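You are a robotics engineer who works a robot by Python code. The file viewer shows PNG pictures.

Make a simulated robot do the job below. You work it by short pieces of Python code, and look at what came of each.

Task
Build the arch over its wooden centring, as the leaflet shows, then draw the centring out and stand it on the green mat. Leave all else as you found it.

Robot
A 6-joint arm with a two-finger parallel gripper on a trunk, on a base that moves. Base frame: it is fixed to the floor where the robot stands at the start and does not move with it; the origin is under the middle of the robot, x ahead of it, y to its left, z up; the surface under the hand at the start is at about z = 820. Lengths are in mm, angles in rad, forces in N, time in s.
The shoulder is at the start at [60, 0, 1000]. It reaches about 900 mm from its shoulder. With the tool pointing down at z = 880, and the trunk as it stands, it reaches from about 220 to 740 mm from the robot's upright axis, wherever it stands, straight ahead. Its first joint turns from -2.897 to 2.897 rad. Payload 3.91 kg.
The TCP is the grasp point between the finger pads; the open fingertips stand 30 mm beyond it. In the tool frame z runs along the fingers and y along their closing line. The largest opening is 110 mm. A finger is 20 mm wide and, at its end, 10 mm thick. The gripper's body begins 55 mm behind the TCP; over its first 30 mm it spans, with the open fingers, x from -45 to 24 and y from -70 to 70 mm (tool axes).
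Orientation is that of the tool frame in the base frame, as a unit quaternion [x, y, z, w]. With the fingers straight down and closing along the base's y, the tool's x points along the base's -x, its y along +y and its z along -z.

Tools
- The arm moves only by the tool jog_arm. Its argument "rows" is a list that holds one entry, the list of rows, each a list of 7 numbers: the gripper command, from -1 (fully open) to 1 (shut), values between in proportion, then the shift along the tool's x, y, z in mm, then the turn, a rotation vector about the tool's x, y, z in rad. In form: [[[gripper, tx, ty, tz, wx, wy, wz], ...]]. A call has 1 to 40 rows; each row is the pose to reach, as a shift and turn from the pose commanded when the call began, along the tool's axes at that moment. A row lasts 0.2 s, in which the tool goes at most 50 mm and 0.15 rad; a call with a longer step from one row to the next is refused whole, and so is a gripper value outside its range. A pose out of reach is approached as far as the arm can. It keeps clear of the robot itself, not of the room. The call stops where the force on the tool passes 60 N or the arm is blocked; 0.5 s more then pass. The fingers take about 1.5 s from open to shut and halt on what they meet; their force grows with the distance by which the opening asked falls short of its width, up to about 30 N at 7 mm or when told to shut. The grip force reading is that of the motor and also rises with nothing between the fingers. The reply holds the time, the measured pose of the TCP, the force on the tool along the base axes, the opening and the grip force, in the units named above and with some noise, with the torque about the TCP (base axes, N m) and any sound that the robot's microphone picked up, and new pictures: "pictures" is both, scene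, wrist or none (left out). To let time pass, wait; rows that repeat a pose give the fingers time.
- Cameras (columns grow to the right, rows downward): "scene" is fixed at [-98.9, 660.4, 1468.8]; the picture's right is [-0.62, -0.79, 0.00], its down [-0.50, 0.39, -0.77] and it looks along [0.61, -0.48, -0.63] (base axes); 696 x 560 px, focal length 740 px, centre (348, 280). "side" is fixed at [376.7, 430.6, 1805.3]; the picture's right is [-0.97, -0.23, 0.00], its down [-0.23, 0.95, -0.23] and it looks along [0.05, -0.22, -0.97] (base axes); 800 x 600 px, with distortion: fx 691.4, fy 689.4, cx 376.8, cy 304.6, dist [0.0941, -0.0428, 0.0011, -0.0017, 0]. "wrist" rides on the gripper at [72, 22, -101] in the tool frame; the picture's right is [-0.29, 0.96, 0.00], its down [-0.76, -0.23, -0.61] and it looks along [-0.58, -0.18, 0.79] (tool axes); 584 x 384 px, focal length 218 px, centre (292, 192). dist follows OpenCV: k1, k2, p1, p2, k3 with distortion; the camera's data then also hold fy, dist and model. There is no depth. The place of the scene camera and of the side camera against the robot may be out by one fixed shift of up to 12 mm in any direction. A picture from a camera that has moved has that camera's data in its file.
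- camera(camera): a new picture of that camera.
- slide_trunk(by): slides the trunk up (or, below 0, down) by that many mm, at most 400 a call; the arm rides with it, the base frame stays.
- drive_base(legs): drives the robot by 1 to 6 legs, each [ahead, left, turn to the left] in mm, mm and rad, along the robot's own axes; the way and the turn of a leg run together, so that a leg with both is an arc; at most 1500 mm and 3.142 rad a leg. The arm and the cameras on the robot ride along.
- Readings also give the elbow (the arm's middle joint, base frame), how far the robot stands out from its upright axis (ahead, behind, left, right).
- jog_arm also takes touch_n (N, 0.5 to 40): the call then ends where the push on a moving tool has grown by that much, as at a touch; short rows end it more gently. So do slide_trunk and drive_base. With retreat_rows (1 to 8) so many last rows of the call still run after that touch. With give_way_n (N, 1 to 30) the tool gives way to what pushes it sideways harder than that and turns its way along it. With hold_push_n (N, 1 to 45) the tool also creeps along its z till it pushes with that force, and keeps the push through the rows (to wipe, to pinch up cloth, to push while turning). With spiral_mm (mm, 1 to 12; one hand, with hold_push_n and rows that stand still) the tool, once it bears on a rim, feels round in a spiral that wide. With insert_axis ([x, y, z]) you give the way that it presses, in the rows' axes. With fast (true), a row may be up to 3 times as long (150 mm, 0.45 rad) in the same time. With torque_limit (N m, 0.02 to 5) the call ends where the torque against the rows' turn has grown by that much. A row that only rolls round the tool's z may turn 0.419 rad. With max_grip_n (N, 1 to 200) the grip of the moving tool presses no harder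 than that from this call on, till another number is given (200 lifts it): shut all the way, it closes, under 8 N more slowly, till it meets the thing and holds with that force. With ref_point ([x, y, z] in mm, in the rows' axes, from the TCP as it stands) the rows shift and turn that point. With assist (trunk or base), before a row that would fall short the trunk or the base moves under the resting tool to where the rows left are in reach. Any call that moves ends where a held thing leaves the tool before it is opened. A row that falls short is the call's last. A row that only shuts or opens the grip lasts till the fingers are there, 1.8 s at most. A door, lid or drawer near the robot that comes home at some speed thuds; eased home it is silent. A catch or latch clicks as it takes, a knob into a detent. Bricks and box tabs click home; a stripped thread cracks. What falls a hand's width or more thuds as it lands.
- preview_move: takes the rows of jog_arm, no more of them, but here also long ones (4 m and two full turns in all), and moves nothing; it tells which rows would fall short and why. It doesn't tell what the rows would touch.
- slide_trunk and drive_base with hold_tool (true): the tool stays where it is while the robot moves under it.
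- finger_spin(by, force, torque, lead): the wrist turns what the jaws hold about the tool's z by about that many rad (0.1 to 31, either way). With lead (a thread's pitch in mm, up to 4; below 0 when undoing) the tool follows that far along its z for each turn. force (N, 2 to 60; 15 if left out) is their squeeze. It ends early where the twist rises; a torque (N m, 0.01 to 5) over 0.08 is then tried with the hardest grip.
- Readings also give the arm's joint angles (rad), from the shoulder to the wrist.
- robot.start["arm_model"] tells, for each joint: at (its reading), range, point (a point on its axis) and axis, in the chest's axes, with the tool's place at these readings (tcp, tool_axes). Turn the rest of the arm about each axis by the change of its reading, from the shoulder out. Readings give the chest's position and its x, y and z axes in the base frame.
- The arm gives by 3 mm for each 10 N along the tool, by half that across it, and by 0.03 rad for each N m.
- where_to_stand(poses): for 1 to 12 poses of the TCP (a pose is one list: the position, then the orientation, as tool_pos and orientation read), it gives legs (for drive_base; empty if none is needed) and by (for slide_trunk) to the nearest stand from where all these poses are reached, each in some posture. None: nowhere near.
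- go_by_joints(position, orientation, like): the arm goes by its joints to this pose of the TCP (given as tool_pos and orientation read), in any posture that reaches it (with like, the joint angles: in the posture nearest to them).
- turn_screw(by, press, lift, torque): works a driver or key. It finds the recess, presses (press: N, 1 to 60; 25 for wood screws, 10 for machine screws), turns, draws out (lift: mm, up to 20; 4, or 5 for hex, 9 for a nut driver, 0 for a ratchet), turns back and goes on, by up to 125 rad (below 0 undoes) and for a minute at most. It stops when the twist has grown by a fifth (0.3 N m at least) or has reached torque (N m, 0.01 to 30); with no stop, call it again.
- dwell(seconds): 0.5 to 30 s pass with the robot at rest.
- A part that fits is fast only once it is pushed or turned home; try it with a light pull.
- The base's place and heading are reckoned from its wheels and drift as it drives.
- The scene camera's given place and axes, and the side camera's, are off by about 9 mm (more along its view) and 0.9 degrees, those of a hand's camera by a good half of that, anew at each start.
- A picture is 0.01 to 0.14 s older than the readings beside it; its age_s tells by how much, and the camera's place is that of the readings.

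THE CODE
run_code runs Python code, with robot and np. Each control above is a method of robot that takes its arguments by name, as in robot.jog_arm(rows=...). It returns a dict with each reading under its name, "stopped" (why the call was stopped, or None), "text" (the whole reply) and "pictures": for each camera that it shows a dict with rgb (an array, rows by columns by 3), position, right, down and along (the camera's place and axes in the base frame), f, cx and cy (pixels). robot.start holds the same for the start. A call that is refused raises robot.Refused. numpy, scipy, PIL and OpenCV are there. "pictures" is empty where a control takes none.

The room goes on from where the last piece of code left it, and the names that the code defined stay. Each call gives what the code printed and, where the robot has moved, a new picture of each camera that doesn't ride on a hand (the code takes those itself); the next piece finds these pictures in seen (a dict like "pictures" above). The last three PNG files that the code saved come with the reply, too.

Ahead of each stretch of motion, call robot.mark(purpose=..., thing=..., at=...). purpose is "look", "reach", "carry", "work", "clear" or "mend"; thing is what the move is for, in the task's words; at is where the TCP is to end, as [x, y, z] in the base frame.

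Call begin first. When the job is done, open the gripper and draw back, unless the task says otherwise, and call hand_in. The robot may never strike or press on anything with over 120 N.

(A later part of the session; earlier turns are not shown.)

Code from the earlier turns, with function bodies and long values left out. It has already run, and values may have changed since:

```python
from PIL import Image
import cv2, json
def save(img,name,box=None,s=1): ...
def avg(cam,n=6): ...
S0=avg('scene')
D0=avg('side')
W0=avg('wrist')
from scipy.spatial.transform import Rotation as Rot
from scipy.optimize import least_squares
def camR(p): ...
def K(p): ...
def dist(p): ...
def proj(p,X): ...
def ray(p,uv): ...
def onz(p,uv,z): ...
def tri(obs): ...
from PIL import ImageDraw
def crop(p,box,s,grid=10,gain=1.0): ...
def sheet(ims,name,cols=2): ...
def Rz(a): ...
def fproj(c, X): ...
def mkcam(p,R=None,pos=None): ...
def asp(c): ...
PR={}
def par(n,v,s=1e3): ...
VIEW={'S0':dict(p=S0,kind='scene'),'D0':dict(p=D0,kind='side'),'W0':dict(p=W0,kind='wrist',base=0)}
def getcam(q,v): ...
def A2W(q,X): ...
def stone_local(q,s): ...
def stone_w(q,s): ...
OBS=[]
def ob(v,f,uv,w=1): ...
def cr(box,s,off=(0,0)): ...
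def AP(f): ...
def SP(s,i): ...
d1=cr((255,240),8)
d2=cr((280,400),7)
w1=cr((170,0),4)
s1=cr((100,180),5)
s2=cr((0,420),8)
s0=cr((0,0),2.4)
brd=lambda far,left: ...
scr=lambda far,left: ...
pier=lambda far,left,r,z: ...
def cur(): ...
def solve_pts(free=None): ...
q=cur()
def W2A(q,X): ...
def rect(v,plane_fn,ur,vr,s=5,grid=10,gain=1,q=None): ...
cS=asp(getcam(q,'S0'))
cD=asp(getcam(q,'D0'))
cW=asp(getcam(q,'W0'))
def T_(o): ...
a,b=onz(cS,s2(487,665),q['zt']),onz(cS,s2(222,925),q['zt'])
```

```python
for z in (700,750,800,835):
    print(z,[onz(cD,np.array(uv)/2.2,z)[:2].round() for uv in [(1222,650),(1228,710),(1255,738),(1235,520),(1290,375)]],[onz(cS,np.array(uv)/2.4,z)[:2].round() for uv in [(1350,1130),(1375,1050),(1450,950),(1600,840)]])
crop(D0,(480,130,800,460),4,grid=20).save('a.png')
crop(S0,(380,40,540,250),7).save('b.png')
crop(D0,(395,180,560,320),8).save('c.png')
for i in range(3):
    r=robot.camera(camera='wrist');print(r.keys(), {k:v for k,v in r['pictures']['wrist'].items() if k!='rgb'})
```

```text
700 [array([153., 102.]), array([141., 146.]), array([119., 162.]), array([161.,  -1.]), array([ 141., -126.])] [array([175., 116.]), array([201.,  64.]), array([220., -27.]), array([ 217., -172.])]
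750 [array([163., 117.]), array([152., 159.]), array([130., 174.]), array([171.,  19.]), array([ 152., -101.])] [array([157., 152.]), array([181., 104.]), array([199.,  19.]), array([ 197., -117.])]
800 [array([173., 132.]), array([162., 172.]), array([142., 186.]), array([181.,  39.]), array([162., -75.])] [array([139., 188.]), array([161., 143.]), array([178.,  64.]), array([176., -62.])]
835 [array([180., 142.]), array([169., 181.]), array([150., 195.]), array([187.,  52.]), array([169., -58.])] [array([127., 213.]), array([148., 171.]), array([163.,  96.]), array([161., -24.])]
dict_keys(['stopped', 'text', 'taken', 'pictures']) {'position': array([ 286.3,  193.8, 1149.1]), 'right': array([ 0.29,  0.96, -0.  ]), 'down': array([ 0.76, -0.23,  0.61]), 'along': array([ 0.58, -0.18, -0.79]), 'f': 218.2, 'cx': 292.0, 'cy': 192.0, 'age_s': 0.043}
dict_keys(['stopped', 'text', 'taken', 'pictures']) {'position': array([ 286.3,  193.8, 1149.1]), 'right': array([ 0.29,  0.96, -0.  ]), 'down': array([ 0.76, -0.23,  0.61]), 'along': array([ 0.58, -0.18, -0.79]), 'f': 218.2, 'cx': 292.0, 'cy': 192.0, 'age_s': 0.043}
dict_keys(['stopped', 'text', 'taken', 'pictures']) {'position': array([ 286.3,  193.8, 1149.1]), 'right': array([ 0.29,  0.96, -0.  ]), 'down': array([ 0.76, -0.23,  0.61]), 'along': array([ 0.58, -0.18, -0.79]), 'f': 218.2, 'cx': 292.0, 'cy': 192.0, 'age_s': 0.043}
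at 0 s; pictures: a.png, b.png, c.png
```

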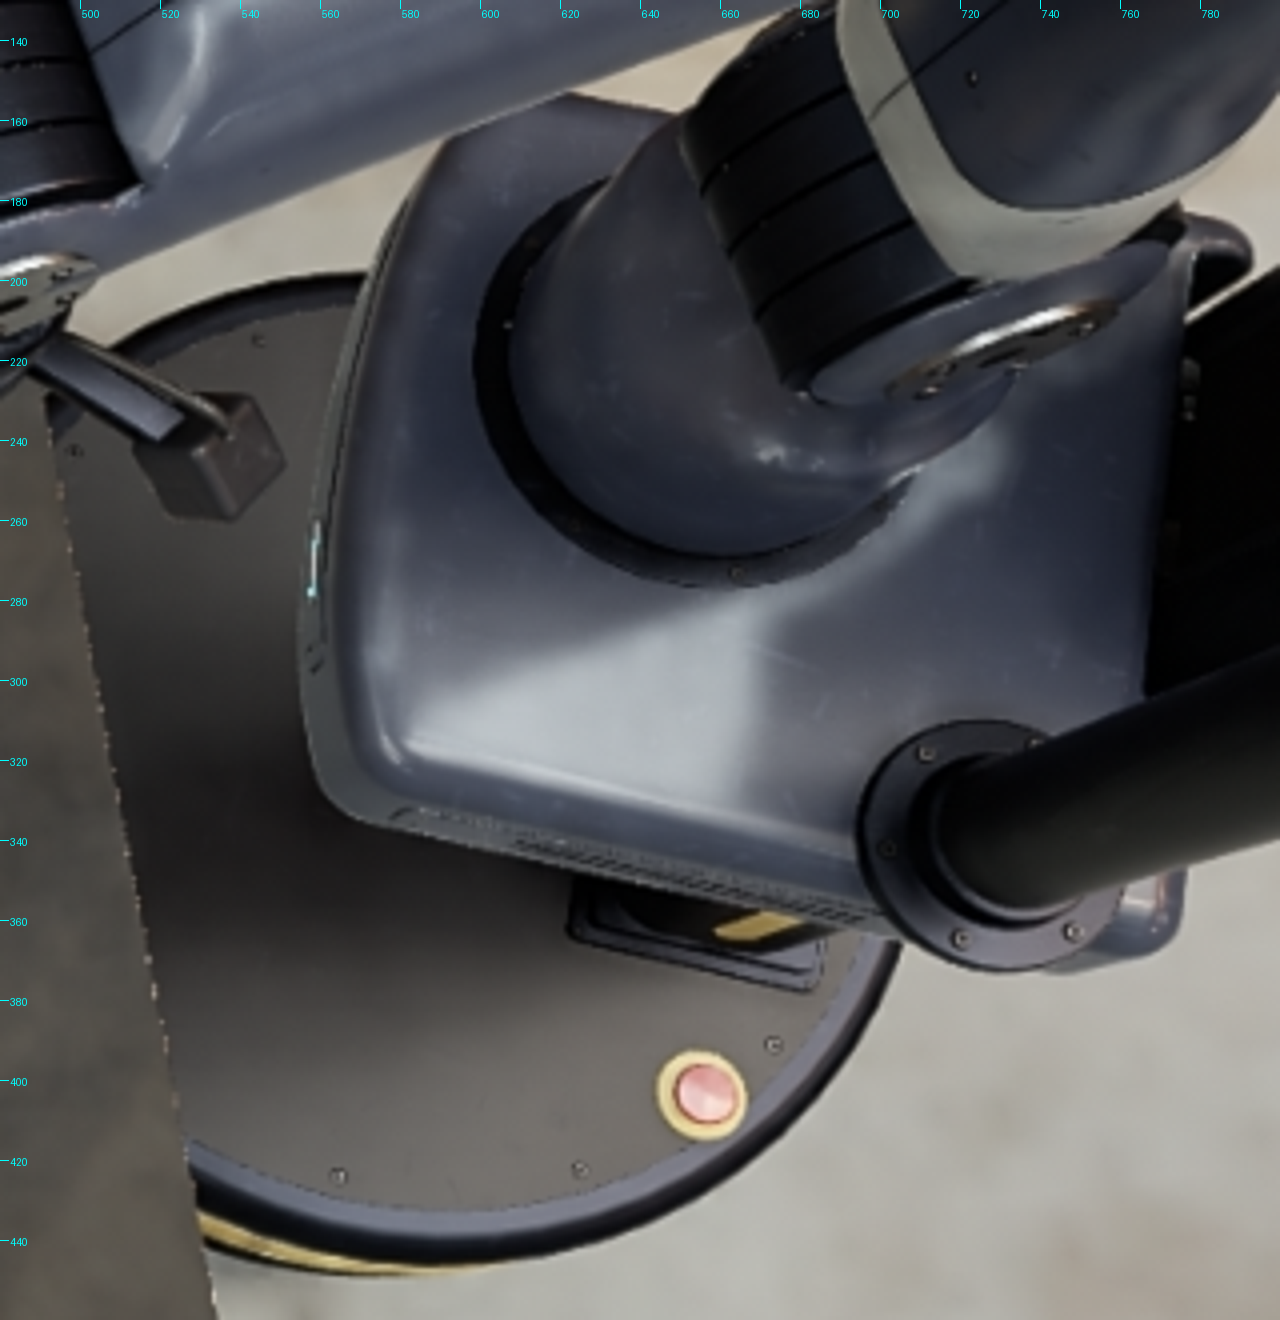

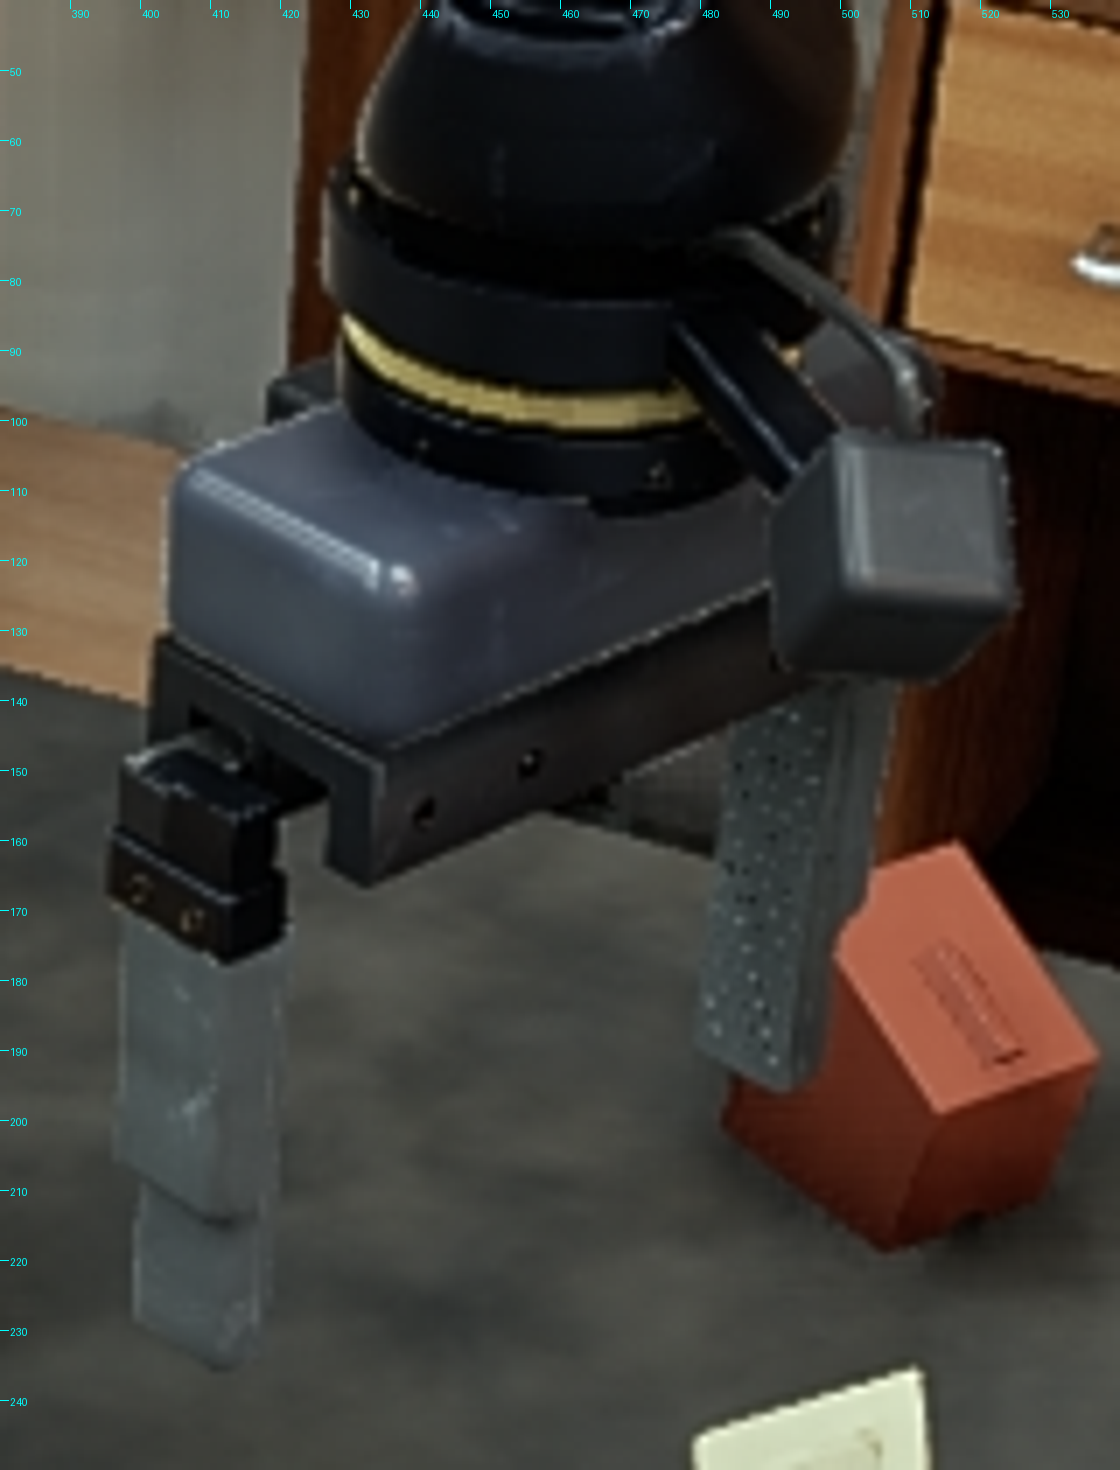

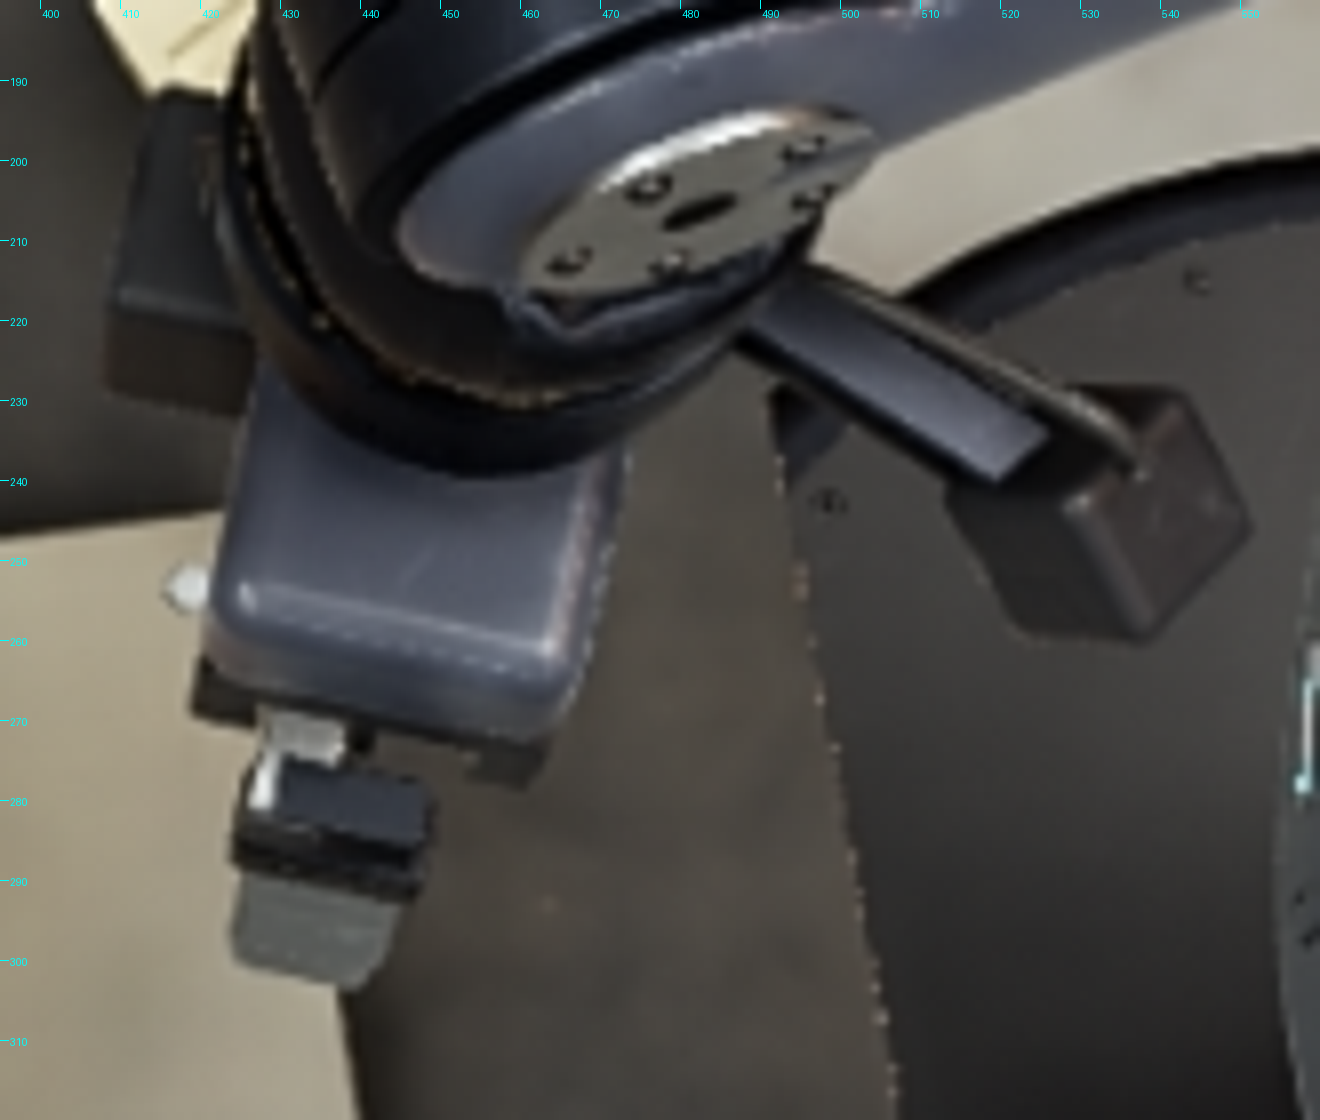

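```python
import time
class Rec(dict):
    def __init__(s,d): super().__init__(d); s.used=set()
    def __getitem__(s,k): s.used.add(k); return dict.__getitem__(s,k)
def rod(r): return cv2.Rodrigues(np.array(r,float))[0]
def Ry(a): c,s=np.cos(a),np.sin(a); return np.array([[c,0,s],[0,1,0],[-s,0,c]])
def Rx(a): c,s=np.cos(a),np.sin(a); return np.array([[1,0,0],[0,c,-s],[0,s,c]])
SHOT={}   # shot -> dict(R,t,gap,base,elbow,state)
BC=np.array([400.,300,900])
def baseT(q,b):
    if b==0: return np.eye(3),np.zeros(3)
    R=rod([q[f'b{b}_r{i}'] for i in range(3)]); return R,BC-R@BC+np.array([q[f'b{b}_t{i}'] for i in range(3)])
def toolT(q,sh):
    S=SHOT[sh];Rb,tb=baseT(q,S['base'])
    R=rod([q[f'{sh}_r{i}'] for i in range(3)])@S['R'];t=S['t']+np.array([q[f'{sh}_t{i}'] for i in range(3)])
    return Rb@R,Rb@t+tb
R_t0=Rot.from_quat(robot.start['orientation']).as_matrix()
# nominal hand camera in the tool frame
print(R_t0.T@(W0['position']-np.array(robot.start['tool_pos'])), (camR(W0)@R_t0).round(4).tolist())
_a=np.arctan2(22,72); 
HC_t=np.array([72,22,-100.6]); _al=camR(W0)[2]@R_t0; _el=np.arctan2(np.hypot(*_al[:2]),_al[2]); _a=np.arctan2(-_al[1],-_al[0])
HC_R=np.array([[-np.sin(_a),np.cos(_a),0],[-np.cos(_el)*np.cos(_a),-np.cos(_el)*np.sin(_a),-np.sin(_el)],[-np.sin(_el)*np.cos(_a),-np.sin(_el)*np.sin(_a),np.cos(_el)]])
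print(HC_R.round(4).tolist())
def getcam(q,v):
    V=VIEW[v];p=V['p'];k=V['kind']
    if 'R0' not in V: V['R0']=camR(p)
    t=np.array([q[f'{k}_t{i}'] for i in range(3)]);r=np.array([q[f'{k}_r{i}'] for i in range(3)])
    if k=='wrist':
        Rt,tt=toolT(q,V['shot']); R0=HC_R@Rt.T; p0=tt+Rt@HC_t
    else: R0=V['R0'];p0=p['position']
    return mkcam(p,rod(r)@R0,p0+R0.T@t)
def prism(pr,y0,y1): return np.array([[x,y,z] for y in (y1,y0) for x,z in pr],float)   # profile in x,z
def box(x0,x1,y0,y1,z0,z1): return prism([(x0,z0),(x1,z0),(x1,z1),(x0,z1)],y0,y1)
def shape(q,s):
    if s=='K':
        w,h,a=q['K_w'],q['K_h'],q['K_a'];W=w+h*np.tan(a)
        pr=[(-w,0),(w,0),(W,h),(-W,h)]
    else:
        k=s[0];Ri=q[k+'_Ri'];L=q[k+'_L'];a=q[k+'_a']
        pr=[(0,0),(L,0),((Ri+L)*np.cos(a)-Ri,(Ri+L)*np.sin(a)),(Ri*np.cos(a)-Ri,Ri*np.sin(a))]
    return prism(pr,-q['Ts']/2,q['Ts']/2)
def stoneT(q,s,st,sh=None):
    if st[0]=='table': return Rz(q[s+'_yaw']),np.array([q[s+'_x'],q[s+'_y'],q['zt']])
    k=st[1];R=st[2]@rod([q[f'{k}_r{i}'] for i in range(3)]);t=st[3]+np.array([q[f'{k}_t{i}'] for i in range(3)])
    if st[0]=='hand':
        Rt,tt=toolT(q,sh); return Rt@R,Rt@t+tt
    return Rz(q['psi'])@R,A2W(q,t)[0]
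def cenT(q,S):
    st=S['state'].get('cen')
    if st is None: return Rz(q['psi']+q['c_yaw']),A2W(q,[q['c_x'],q['c_y'],q['zb']])[0]
    return stoneT(q,'cen',st,S['name'])
def obj(q,sh,n):
    S=SHOT[sh]
    if n=='board': return A2W(q,box(q['bx0'],q['bx1'],-q['bl'],q['bl'],q['zt'],q['zb']))
    if n=='table': return A2W(q,box(q['tx0'],q['tx1'],q['ty0'],q['ty1'],q['zt']-25,q['zt'])@Rz(q['t_yaw']).T)
    if n[:4] in('pier','lipp','plin','midd'):
        sg=1 if n[4]=='L' else -1;T=q['T']/2
        if n[:4]=='pier': b=box(-T,T,q['Ri'],q['Ro'],q['zs']-q['ph'],q['zs'])
        elif n[:4]=='lipp': b=box(-T,T,q['Rl'],q['Ro'],q['zs'],q['zl'])
        elif n[:4]=='midd': b=box(-T+1,T-1,q['Ri']+1,q['Ro']-1,q['zb']+20,q['zs']-q['ph'])
        else: b=box(-q['pT'],q['pT'],q['Ri'],q['pRo'],q['zb'],q['zb']+20)
        return A2W(q,b*[sg,sg,1])
    if n in('cen','foot','handle'):
        R,t=cenT(q,S)
        if n=='cen':
            h=[(q['cy0'],0),(q['cy0'],q['cz0']),(q['cy1'],q['cz1']),(q['cy2'],q['cz2']),(q['cy3'],q['cz3'])]
            b=prism(h+[(-y,z) for y,z in h[::-1]],-q['cT'],q['cT'])@Rz(np.pi/2).T
        elif n=='foot': b=box(q['fx'],-q['cT'],-q['fy'],q['fy'],0,q['fz'])
        else: b=box(-58,-18,-10,10,10,75)
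        return b@R.T+t
    if n[:2]=='g_':
        R,t=toolT(q,sh);g=S['gap']/2
        if n=='g_rail': b=box(-q['gx'],q['gx'],-q['gy'],q['gy'],q['gz2'],q['gz'])
        elif n=='g_body': b=box(-27,27,-62,62,-105,-76)
        elif n=='g_mot': b=box(-47,0,-25,25,-105,-68)
        elif n=='g_cam': b=box(30,105,0,48,-140,-82)
        elif n=='g_f1': b=box(-13,13,g-1.5,g+17,-70,32)
        elif n=='g_f2': b=box(-13,13,-g-17,-g+1.5,-70,32)
        return b@R.T+t
    if n=='leaf': return A2W(q,prism([(113,820),(305,820),(270,1090),(262,1090)],-492,-64))
    if n.endswith('_rib'):
        s=n[:-4];R,t=stoneT(q,s,S['state'][s],sh);a=q[s[0]+'_a'];Ri=q[s[0]+'_Ri']
        return (box(Ri+3,Ri+38,-6,6,0,5.5)@Ry(-a).T-[Ri,0,0])@R.T+t
    R,t=stoneT(q,n,S['state'][n],sh); return shape(q,n)@R.T+t
def topo(n):
    F=[list(range(n)),list(range(n,2*n))]+[[i,(i+1)%n,n+(i+1)%n,n+i] for i in range(n)]
    E=[(i,(i+1)%n,0,2+i) for i in range(n)]+[(n+i,n+(i+1)%n,1,2+i) for i in range(n)]+[(i,n+i,2+i,2+(i-1)%n) for i in range(n)]
    return F,E
def planes(Vx):
    F,E=topo(len(Vx)//2);c=Vx.mean(0);N=[];D=[]
    for f in F:
        P_=Vx[f];n=np.cross(P_-P_.mean(0),np.roll(P_,-1,0)-P_.mean(0)).sum(0);n/=np.linalg.norm(n)
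        if n@(P_[0]-c)<0:n=-n
        N.append(n);D.append(n@P_[0])
    return np.array(N),np.array(D)
def hidden(o,X,pl,eps=0.15):
    N,D=pl;d=X-o;den=d@N.T;num=(D-eps)-N@o
    with np.errstate(all='ignore'): t=num/den
    t0=np.where(den<0,t,-np.inf).max(1);t1=np.where(den>0,t,np.inf).min(1)
    return (t0<t1)&(t0<1)&(t1>0)
def caps_hidden(o,X,a,b,r):
    h=np.zeros(len(X),bool);d=X-o;L=np.linalg.norm(d,axis=1);d=d/L[:,None]
    for s in np.linspace(0,1,15):
        c=a+(b-a)*s-o;t=d@c;h|=(c@c-t*t<r*r)&(t<L)&(t>0)
    return h
MEAS_STATIC=['board','table','pierL','pierR','lippL','lippR','cen','foot','g_rail']
OCC=['plinL','plinR','middL','middR','handle','g_body','g_mot','g_cam','g_f1','g_f2','leaf']
def samples(q,v,step=2.5,only=None):
    V=VIEW[v];sh=V['shot'];S=SHOT[sh];c=getcam(q,v);o=c['pos'];H,W=V['p']['rgb'].shape[:2]
    st=[s for s in S['state'] if s!='cen']
    names=MEAS_STATIC+st;alln=names+[n for n in OCC if not(n=='g_cam' and V['kind']=='wrist')]+[s+'_rib' for s in st if s!='K']
    G={n:obj(q,sh,n) for n in alln};PL={n:planes(G[n]) for n in alln};out=[]
    Rt,tt=toolT(q,sh);wr=tt-Rt[:,2]*205
    for n in names:
        if only and n not in only: continue
        Vx=G[n];F,E=topo(len(Vx)//2);N,D=PL[n]
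        for i,j,f1,f2 in E:
            m=(Vx[i]+Vx[j])/2;dv=(o-m)/np.linalg.norm(o-m);c1,c2=N[f1]@dv,N[f2]@dv
            if max(c1,c2)<0.02: continue
            ts=np.linspace(0,1,400);X=Vx[i]+ts[:,None]*(Vx[j]-Vx[i]);Y=(X-o)@c['R'].T
            ok=(Y[:,2]>10)&(np.hypot(Y[:,0],Y[:,1])<Y[:,2]*(1.8 if V['kind']=='wrist' else .85))
            if ok.sum()<3: continue
            X=X[ok];uv=fproj(c,X);s=np.r_[0,np.cumsum(np.linalg.norm(np.diff(uv,axis=0),axis=1))]
            if s[-1]<8: continue
            ss=np.arange(3,s[-1]-3,max(step,s[-1]/40));X2=np.stack([np.interp(ss,s,X[:,k]) for k in range(3)],1)
            uv2=fproj(c,X2);e=(Vx[j]-Vx[i]);e=e/np.linalg.norm(e);tg=fproj(c,X2+e*.1)-uv2;tg/=np.linalg.norm(tg,axis=1)[:,None]
            ok=(uv2[:,0]>3)&(uv2[:,0]<W-3)&(uv2[:,1]>3)&(uv2[:,1]<H-3)
            for k in alln:
                if k!=n and ok.any(): ok&=~hidden(o,X2,PL[k],-0.5 if k[:2]=='g_' and n[:2]!='g_' else .15)
            if V['kind']!='wrist':
                ok&=~caps_hidden(o,X2,tt-Rt[:,2]*135,wr,48)&~caps_hidden(o,X2,wr,S['elbow'],62)&~caps_hidden(o,X2,S['elbow'],S['sho'],75)
            if ok.any(): out.append((n,i,j,uv2[ok],np.stack([-tg[ok,1],tg[ok,0]],1),min(c1,c2)))
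    return out
from scipy.ndimage import map_coordinates
from scipy.spatial import cKDTree
def skip_edge(n,i,j,cmin):
    if n=='table': return not(i%4>=2 and j%4>=2) or cmin>-0.02
    if n=='board': return not(i%4>=2 and j%4>=2)
    if n[:4]=='lipp': return not(i%4>=2 and j%4>=2)
    if n=='cen': return (j-i==10 and cmin>0) or (i%10 in(0,9) and j%10 in(0,9))
    if n=='foot': return not(i%4>=2 and j%4>=2) or (i%4==2 and j%4==2)
    return False
def measure(q,v,rng=2.5,only=None,thr=5):
    V=VIEW[v];img=V['p']['rgb'].astype(float);SM=samples(q,v);M=[]
    if 'lin' not in V: 
        from scipy.ndimage import spline_filter
        V['lin']=[spline_filter(img[:,:,k],3) for k in range(3)]
    alluv=np.concatenate([s[3] for s in SM]);allid=np.concatenate([[k]*len(s[3]) for k,s in enumerate(SM)]);tree=cKDTree(alluv)
    for k,(n,i,j,uv,nr,cmin) in enumerate(SM):
        if skip_edge(n,i,j,cmin) or (only and n not in only) or n in V.get('skip',()): continue
        keep=np.array([all(allid[m]==k for m in l) for l in tree.query_ball_point(uv,2.6)])
        uv,nr=uv[keep],nr[keep]
        if len(uv)<3: continue
        o=np.arange(-rng-.75,rng+.76,.25);tg=np.stack([nr[:,1],-nr[:,0]],1);prof=0
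        for dt in(-1,0,1):
            Pn=uv[:,None]+o[None,:,None]*nr[:,None]+dt*tg[:,None]-.5
            prof=prof+np.stack([map_coordinates(V['lin'][c],[Pn[...,1],Pn[...,0]],order=3,prefilter=False,mode='nearest') for c in range(3)],-1)/3
        g=np.linalg.norm(prof[:,4:]-prof[:,:-4],axis=2)/1.73;oc=o[2:-2]
        m=g.argmax(1);ok=(m>0)&(m<len(oc)-1)&(g.max(1)>thr);m=np.clip(m,1,len(oc)-2);ar=np.arange(len(m))
        a,b,c=g[ar,m-1],g[ar,m],g[ar,m+1];d=oc[m]+.25*.5*(a-c)/np.minimum(a-2*b+c,-1e-6)
        if ok.sum()<3: continue
        pt=(uv+d[:,None]*nr)[ok];p=V['p']
        nn=cv2.undistortPoints(pt.reshape(-1,1,2),K(p),dist(p)).reshape(-1,2)
        w=np.minimum(1,b[ok]/20)*min(1,np.sqrt(6/ok.sum()))
        M.append((n,i,j,np.c_[nn,np.ones(len(nn))],w,pt))
    V['M']=[m for m in V.get('M',[]) if only and m[0] not in only]+M
def vres(q,v):
    V=VIEW[v];c=getcam(q,v);G={};r=[]
    for n,i,j,h,w,pt in V.get('M',[]):
        if n not in G: G[n]=(obj(q,V['shot'],n)-c['pos'])@c['R'].T
        a,b=G[n][i],G[n][j];l=np.array([a[1]*b[2]-a[2]*b[1],a[2]*b[0]-a[0]*b[2],a[0]*b[1]-a[1]*b[0]])
        r.append(h@l/np.hypot(l[0],l[1])*c['f']*w/0.4)
    for f,uv,w in V.get('pts',[]): r.append((fproj(c,f(q))[0]-uv)*w/0.4)
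    return np.concatenate(r) if r else np.zeros(0)
SIG={}
def solve(views=None,free=None,it=4):
    views=views or list(VIEW)
    for _ in range(it):
        q=cur();dep={};R0={}
        for v in views:
            rq=Rec(q);R0[v]=vres(rq,v);dep[v]=[n for n in rq.used if free is None or free(n)]
        names=sorted(set(sum(dep.values(),[])));ix={n:i for i,n in enumerate(names)}
        Hh=np.diag([1/PR[n][2]**2 for n in names]);g=np.array([(q[n]-PR[n][1])/PR[n][2]**2 for n in names])
        for v in views:
            r=R0[v]
            if not len(r) or not dep[v]: continue
            J=[]
            for n in dep[v]:
                q[n]+=1e-5;J.append((vres(q,v)-r)/1e-5);q[n]-=1e-5
            J=np.array(J);w=1/(1+(r/1.2)**2);k=[ix[n] for n in dep[v]]
            Hh[np.ix_(k,k)]+=(J*w)@J.T;g[k]+=(J*w)@r
        C=np.linalg.inv(Hh);dx=-C@g
        for n,d in zip(names,dx): PR[n][0]+=d;SIG[n]=np.sqrt(C[ix[n],ix[n]])
def show(*pre):
    print(', '.join(f'{n}={PR[n][0]:.{4 if SIG.get(n,1)<.02 else 2}f}±{SIG.get(n,0):.{4 if SIG.get(n,1)<.02 else 2}f}' for n in PR if n in SIG and (not pre or n.startswith(pre))))
def overlay(v,box=None,s=3,gain=1,q=None):
    q=q or cur();V=VIEW[v];H,W=V['p']['rgb'].shape[:2];box=box or(0,0,W,H);im=crop(V['p'],box,s,grid=20,gain=gain);d=ImageDraw.Draw(im)
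    for n,i,j,uv,nr,cm in samples(q,v,step=2):
        for u in uv: x,y=(u-box[:2])*s;d.ellipse([x-1,y-1,x+1,y+1],fill=(0,255,0))
    return im
def addshot(sh,r,base,state,wp=None):
    R=Rot.from_quat(r['orientation']).as_matrix();t=np.array(r['tool_pos'],float)
    if wp is not None:
        R2=camR(wp).T@HC_R;t2=wp['position']-R2@HC_t
        print('cam-vs-reading',(t2-t).round(2),(Rot.from_matrix(R2@R.T).as_rotvec()*1e3).round(1));R,t=R2,t2
    SHOT[sh]=dict(name=sh,R=R,t=t,gap=r['finger_gap'],base=base,elbow=np.array(r['elbow']),sho=np.array(r['chest position'])+60*np.array(r['chest axes'][0]),state=dict(state),r=r)
    for i in range(3): par(f'{sh}_t{i}',0,.3);par(f'{sh}_r{i}',0,.001)
for n,v in dict(r_Ri=100,r_L=59.3,r_a=.44,c_Ri=100,c_L=45,c_a=.44,Ts=44.6,ph=20,pT=24,pRo=177,tx0=-268,tx1=347,ty0=-575,ty1=575,cy0=97,cz0=80,cy1=88.5,cz1=122.5,cy2=60.5,cz2=158,cy3=22.5,cz3=176,cT=18,fx=-57.5,fy=79.5,fz=10,gy=57,gz=-57,gz2=-77).items(): par(n,v,10)
par('t_yaw',0,.02);par('c_yaw',0,.02);par('c_x',0,3);par('c_y',0,3);par('gx',24,1);par('cz0',80,1)
STATE={s:('table',) for s in('rA','cA','cB','rB','rC')}
addshot('s0',robot.start,0,STATE,W0)
for v in VIEW: VIEW[v]['shot']='s0';VIEW[v]['pts']=[]
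def TP(sh,f): 
    def g(q): R,t=toolT(q,sh); return R@np.array(f(q),float)+t
    return g
def pt(v,f,uv,w=1): VIEW[v].setdefault('pts',[]).append((f,np.array(uv,float),w))
for v,f,uv,w in OBS[:39]: pt(v,f,uv,w*.7)
par('gs1',48,10);par('gs2',25,10);par('gsz',-66,10)
a=cr((380,40),7);b=cr((395,180),8)
rail=lambda sx,sy,z:TP('s0',lambda q:[sx*q['gx'],sy*q['gy'],q[z]]);gs=lambda sy,n:TP('s0',lambda q:[q['gx'],sy*q[n],q['gsz']])
pt('S0',rail(1,1,'gz'),a(368,887),.6);pt('S0',rail(1,1,'gz2'),a(380,765),.4);pt('S0',rail(-1,1,'gz2'),a(157,635),.4);pt('S0',gs(1,'gs1'),a(425,812));pt('S0',gs(1,'gs2'),a(530,763))
pt('D0',rail(-1,1,'gz'),b(191,716),.6);pt('D0',rail(1,1,'gz'),b(528,790),.6)
pt('W0',gs(1,'gs1'),w1(1216,886),.5);pt('W0',gs(1,'gs2'),w1(811,960),.5);pt('W0',gs(-1,'gs2'),(180,275),.4);pt('W0',gs(-1,'gs1'),(117,286.5),.4)
pt('W0',rail(1,1,'gz'),w1(1290,758),.2);pt('W0',rail(1,-1,'gz'),(114,265.5),.2);pt('W0',rail(1,-1,'gz2'),(66.5,331),.2);pt('W0',rail(1,1,'gz2'),(573,252.5),.2)
pt('S0',TP('s0',lambda q:[0,-55,30]),a(742,1073),.4);pt('S0',TP('s0',lambda q:[0,64,30]),a(180,1352),.3);pt('D0',TP('s0',lambda q:[0,64,30]),b(300,982),.3)
solve(it=6);show('g','wrist','scene','side','a','z','psi')
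t0=time.time()
for rng in(2.5,1.5):
    for v in VIEW: measure(cur(),v,rng)
    solve()
print(time.time()-t0);show()
for v in VIEW: r=vres(cur(),v);print(v,len(r),np.median(np.abs(r))*.4)
overlay('S0',s=2.4).save('a.png');overlay('D0',(100,0,600,600),s=2.6).save('b.png');overlay('W0',gain=1.3).save('c.png')
```

```text
[  72.     21.9  -100.44] [[-0.2908, 0.9568, 0.0013], [-0.7609, -0.2304, -0.6066], [-0.5801, -0.1774, 0.795]]
[[-0.2924, 0.9563, 0.0], [-0.7603, -0.2325, -0.6066], [-0.5801, -0.1774, 0.795]]
cam-vs-reading [ 0.   -0.1  -0.16] [-1.2  0.4  1.7]
scene_t0=-7.28±3.07, scene_r0=0.0023±0.0029, scene_t1=1.82±2.40, scene_r1=0.0032±0.0037, scene_t2=-4.80±4.54, scene_r2=-0.0041±0.0035, side_t0=0.23±3.31, side_r0=0.0014±0.0031, side_t1=2.38±2.76, side_r1=0.0016±0.0043, side_t2=2.18±4.62, side_r2=-0.0035±0.0043, wrist_t0=-0.97±0.34, wrist_r0=0.0004±0.0032, wrist_t1=4.24±0.74, wrist_r1=0.0002±0.0034, wrist_t2=6.04±1.35, wrist_r2=0.0055±0.0025, ax=461.56±1.27, ay=361.93±1.28, psi=0.3719±0.0042, zb=837.21±2.27, zs=917.06±1.74, zl=925.20±1.69, gy=55.06±0.82, gz=-56.88±1.13, gz2=-75.51±1.17, gx=22.96±0.40, gs1=46.25±0.73, gs2=25.38±0.43, gsz=-65.33±1.10
2.577394485473633
scene_t0=-9.62±1.66, scene_r0=0.0014±0.0007, scene_t1=2.65±1.04, scene_r1=0.0003±0.0018, scene_t2=-6.05±3.77, scene_r2=-0.0070±0.0014, side_t0=-0.38±1.11, side_r0=0.0027±0.0011, side_t1=1.27±1.15, side_r1=0.0007±0.0012, side_t2=1.34±3.89, side_r2=-0.0067±0.0021, wrist_t0=-1.26±0.26, wrist_r0=-0.0025±0.0013, wrist_t1=4.11±0.60, wrist_r1=-0.0006±0.0019, wrist_t2=6.59±1.00, wrist_r2=0.0062±0.0014, ax=461.89±0.74, ay=362.07±1.00, psi=0.3682±0.0022, zb=837.09±1.39, bx0=-169.20±0.81, bx1=69.52±0.39, bl=209.05±0.99, si=14.64±0.23, sz=1.21±0.40, T=44.98±0.25, Ri=100.12±0.52, Ro=175.59±0.83, zs=917.11±1.16, Rl=160.17±0.77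, zl=925.31±1.13, zt=822.11±1.43, rA_x=482.47±1.04, rA_y=-118.92±1.54, rA_yaw=-0.1659±0.0071, cA_x=634.78±1.44, cA_y=92.15±0.87, cA_yaw=1.9116±0.0065, cB_x=406.63±0.61, cB_y=37.50±0.84, cB_yaw=-2.3424±0.0064, rB_x=618.92±1.57, rB_y=600.70±2.12, rB_yaw=0.5039±0.0064, rC_x=361.91±1.00, rC_y=619.79±2.13, rC_yaw=-2.7025±0.0039, r_Ri=99.37±1.20, r_L=59.55±0.32, r_a=0.4430±0.0033, c_Ri=102.66±2.01, c_L=45.00±0.27, c_a=0.4304±0.0060, Ts=44.64±0.23, ph=18.99±0.25, tx0=-268.03±1.29, tx1=347.66±1.67, ty0=-576.80±2.75, ty1=575.00±10.00, cy0=98.65±0.51, cz0=80.05±0.89, cy1=88.92±0.67, cz1=122.60±1.21, cy2=62.26±0.90, cz2=157.17±1.03, cy3=21.44±0.71, cz3=176.40±0.87, cT=17.84±0.10, fx=-57.93±0.34, fy=79.73±0.39, fz=10.22±0.32, gy=54.99±0.43, gz=-56.31±1.00, gz2=-74.84±1.05, t_yaw=0.0001±0.0008, c_yaw=0.0006±0.0010, c_x=0.07±0.14, c_y=-0.04±0.15, gx=22.74±0.22, s0_t0=-0.00±0.30, s0_r0=-0.0001±0.0009, s0_t1=-0.02±0.30, s0_r1=0.0002±0.0010, s0_t2=-0.02±0.30, s0_r2=0.0002±0.0010, gs1=46.07±0.40, gs2=25.09±0.28, gsz=-64.67±1.01
S0 900 0.04974575752018384
D0 681 0.049454841667359604
W0 405 0.05118955848905719
at 0 s; pictures: a.png, b.png, c.png
```

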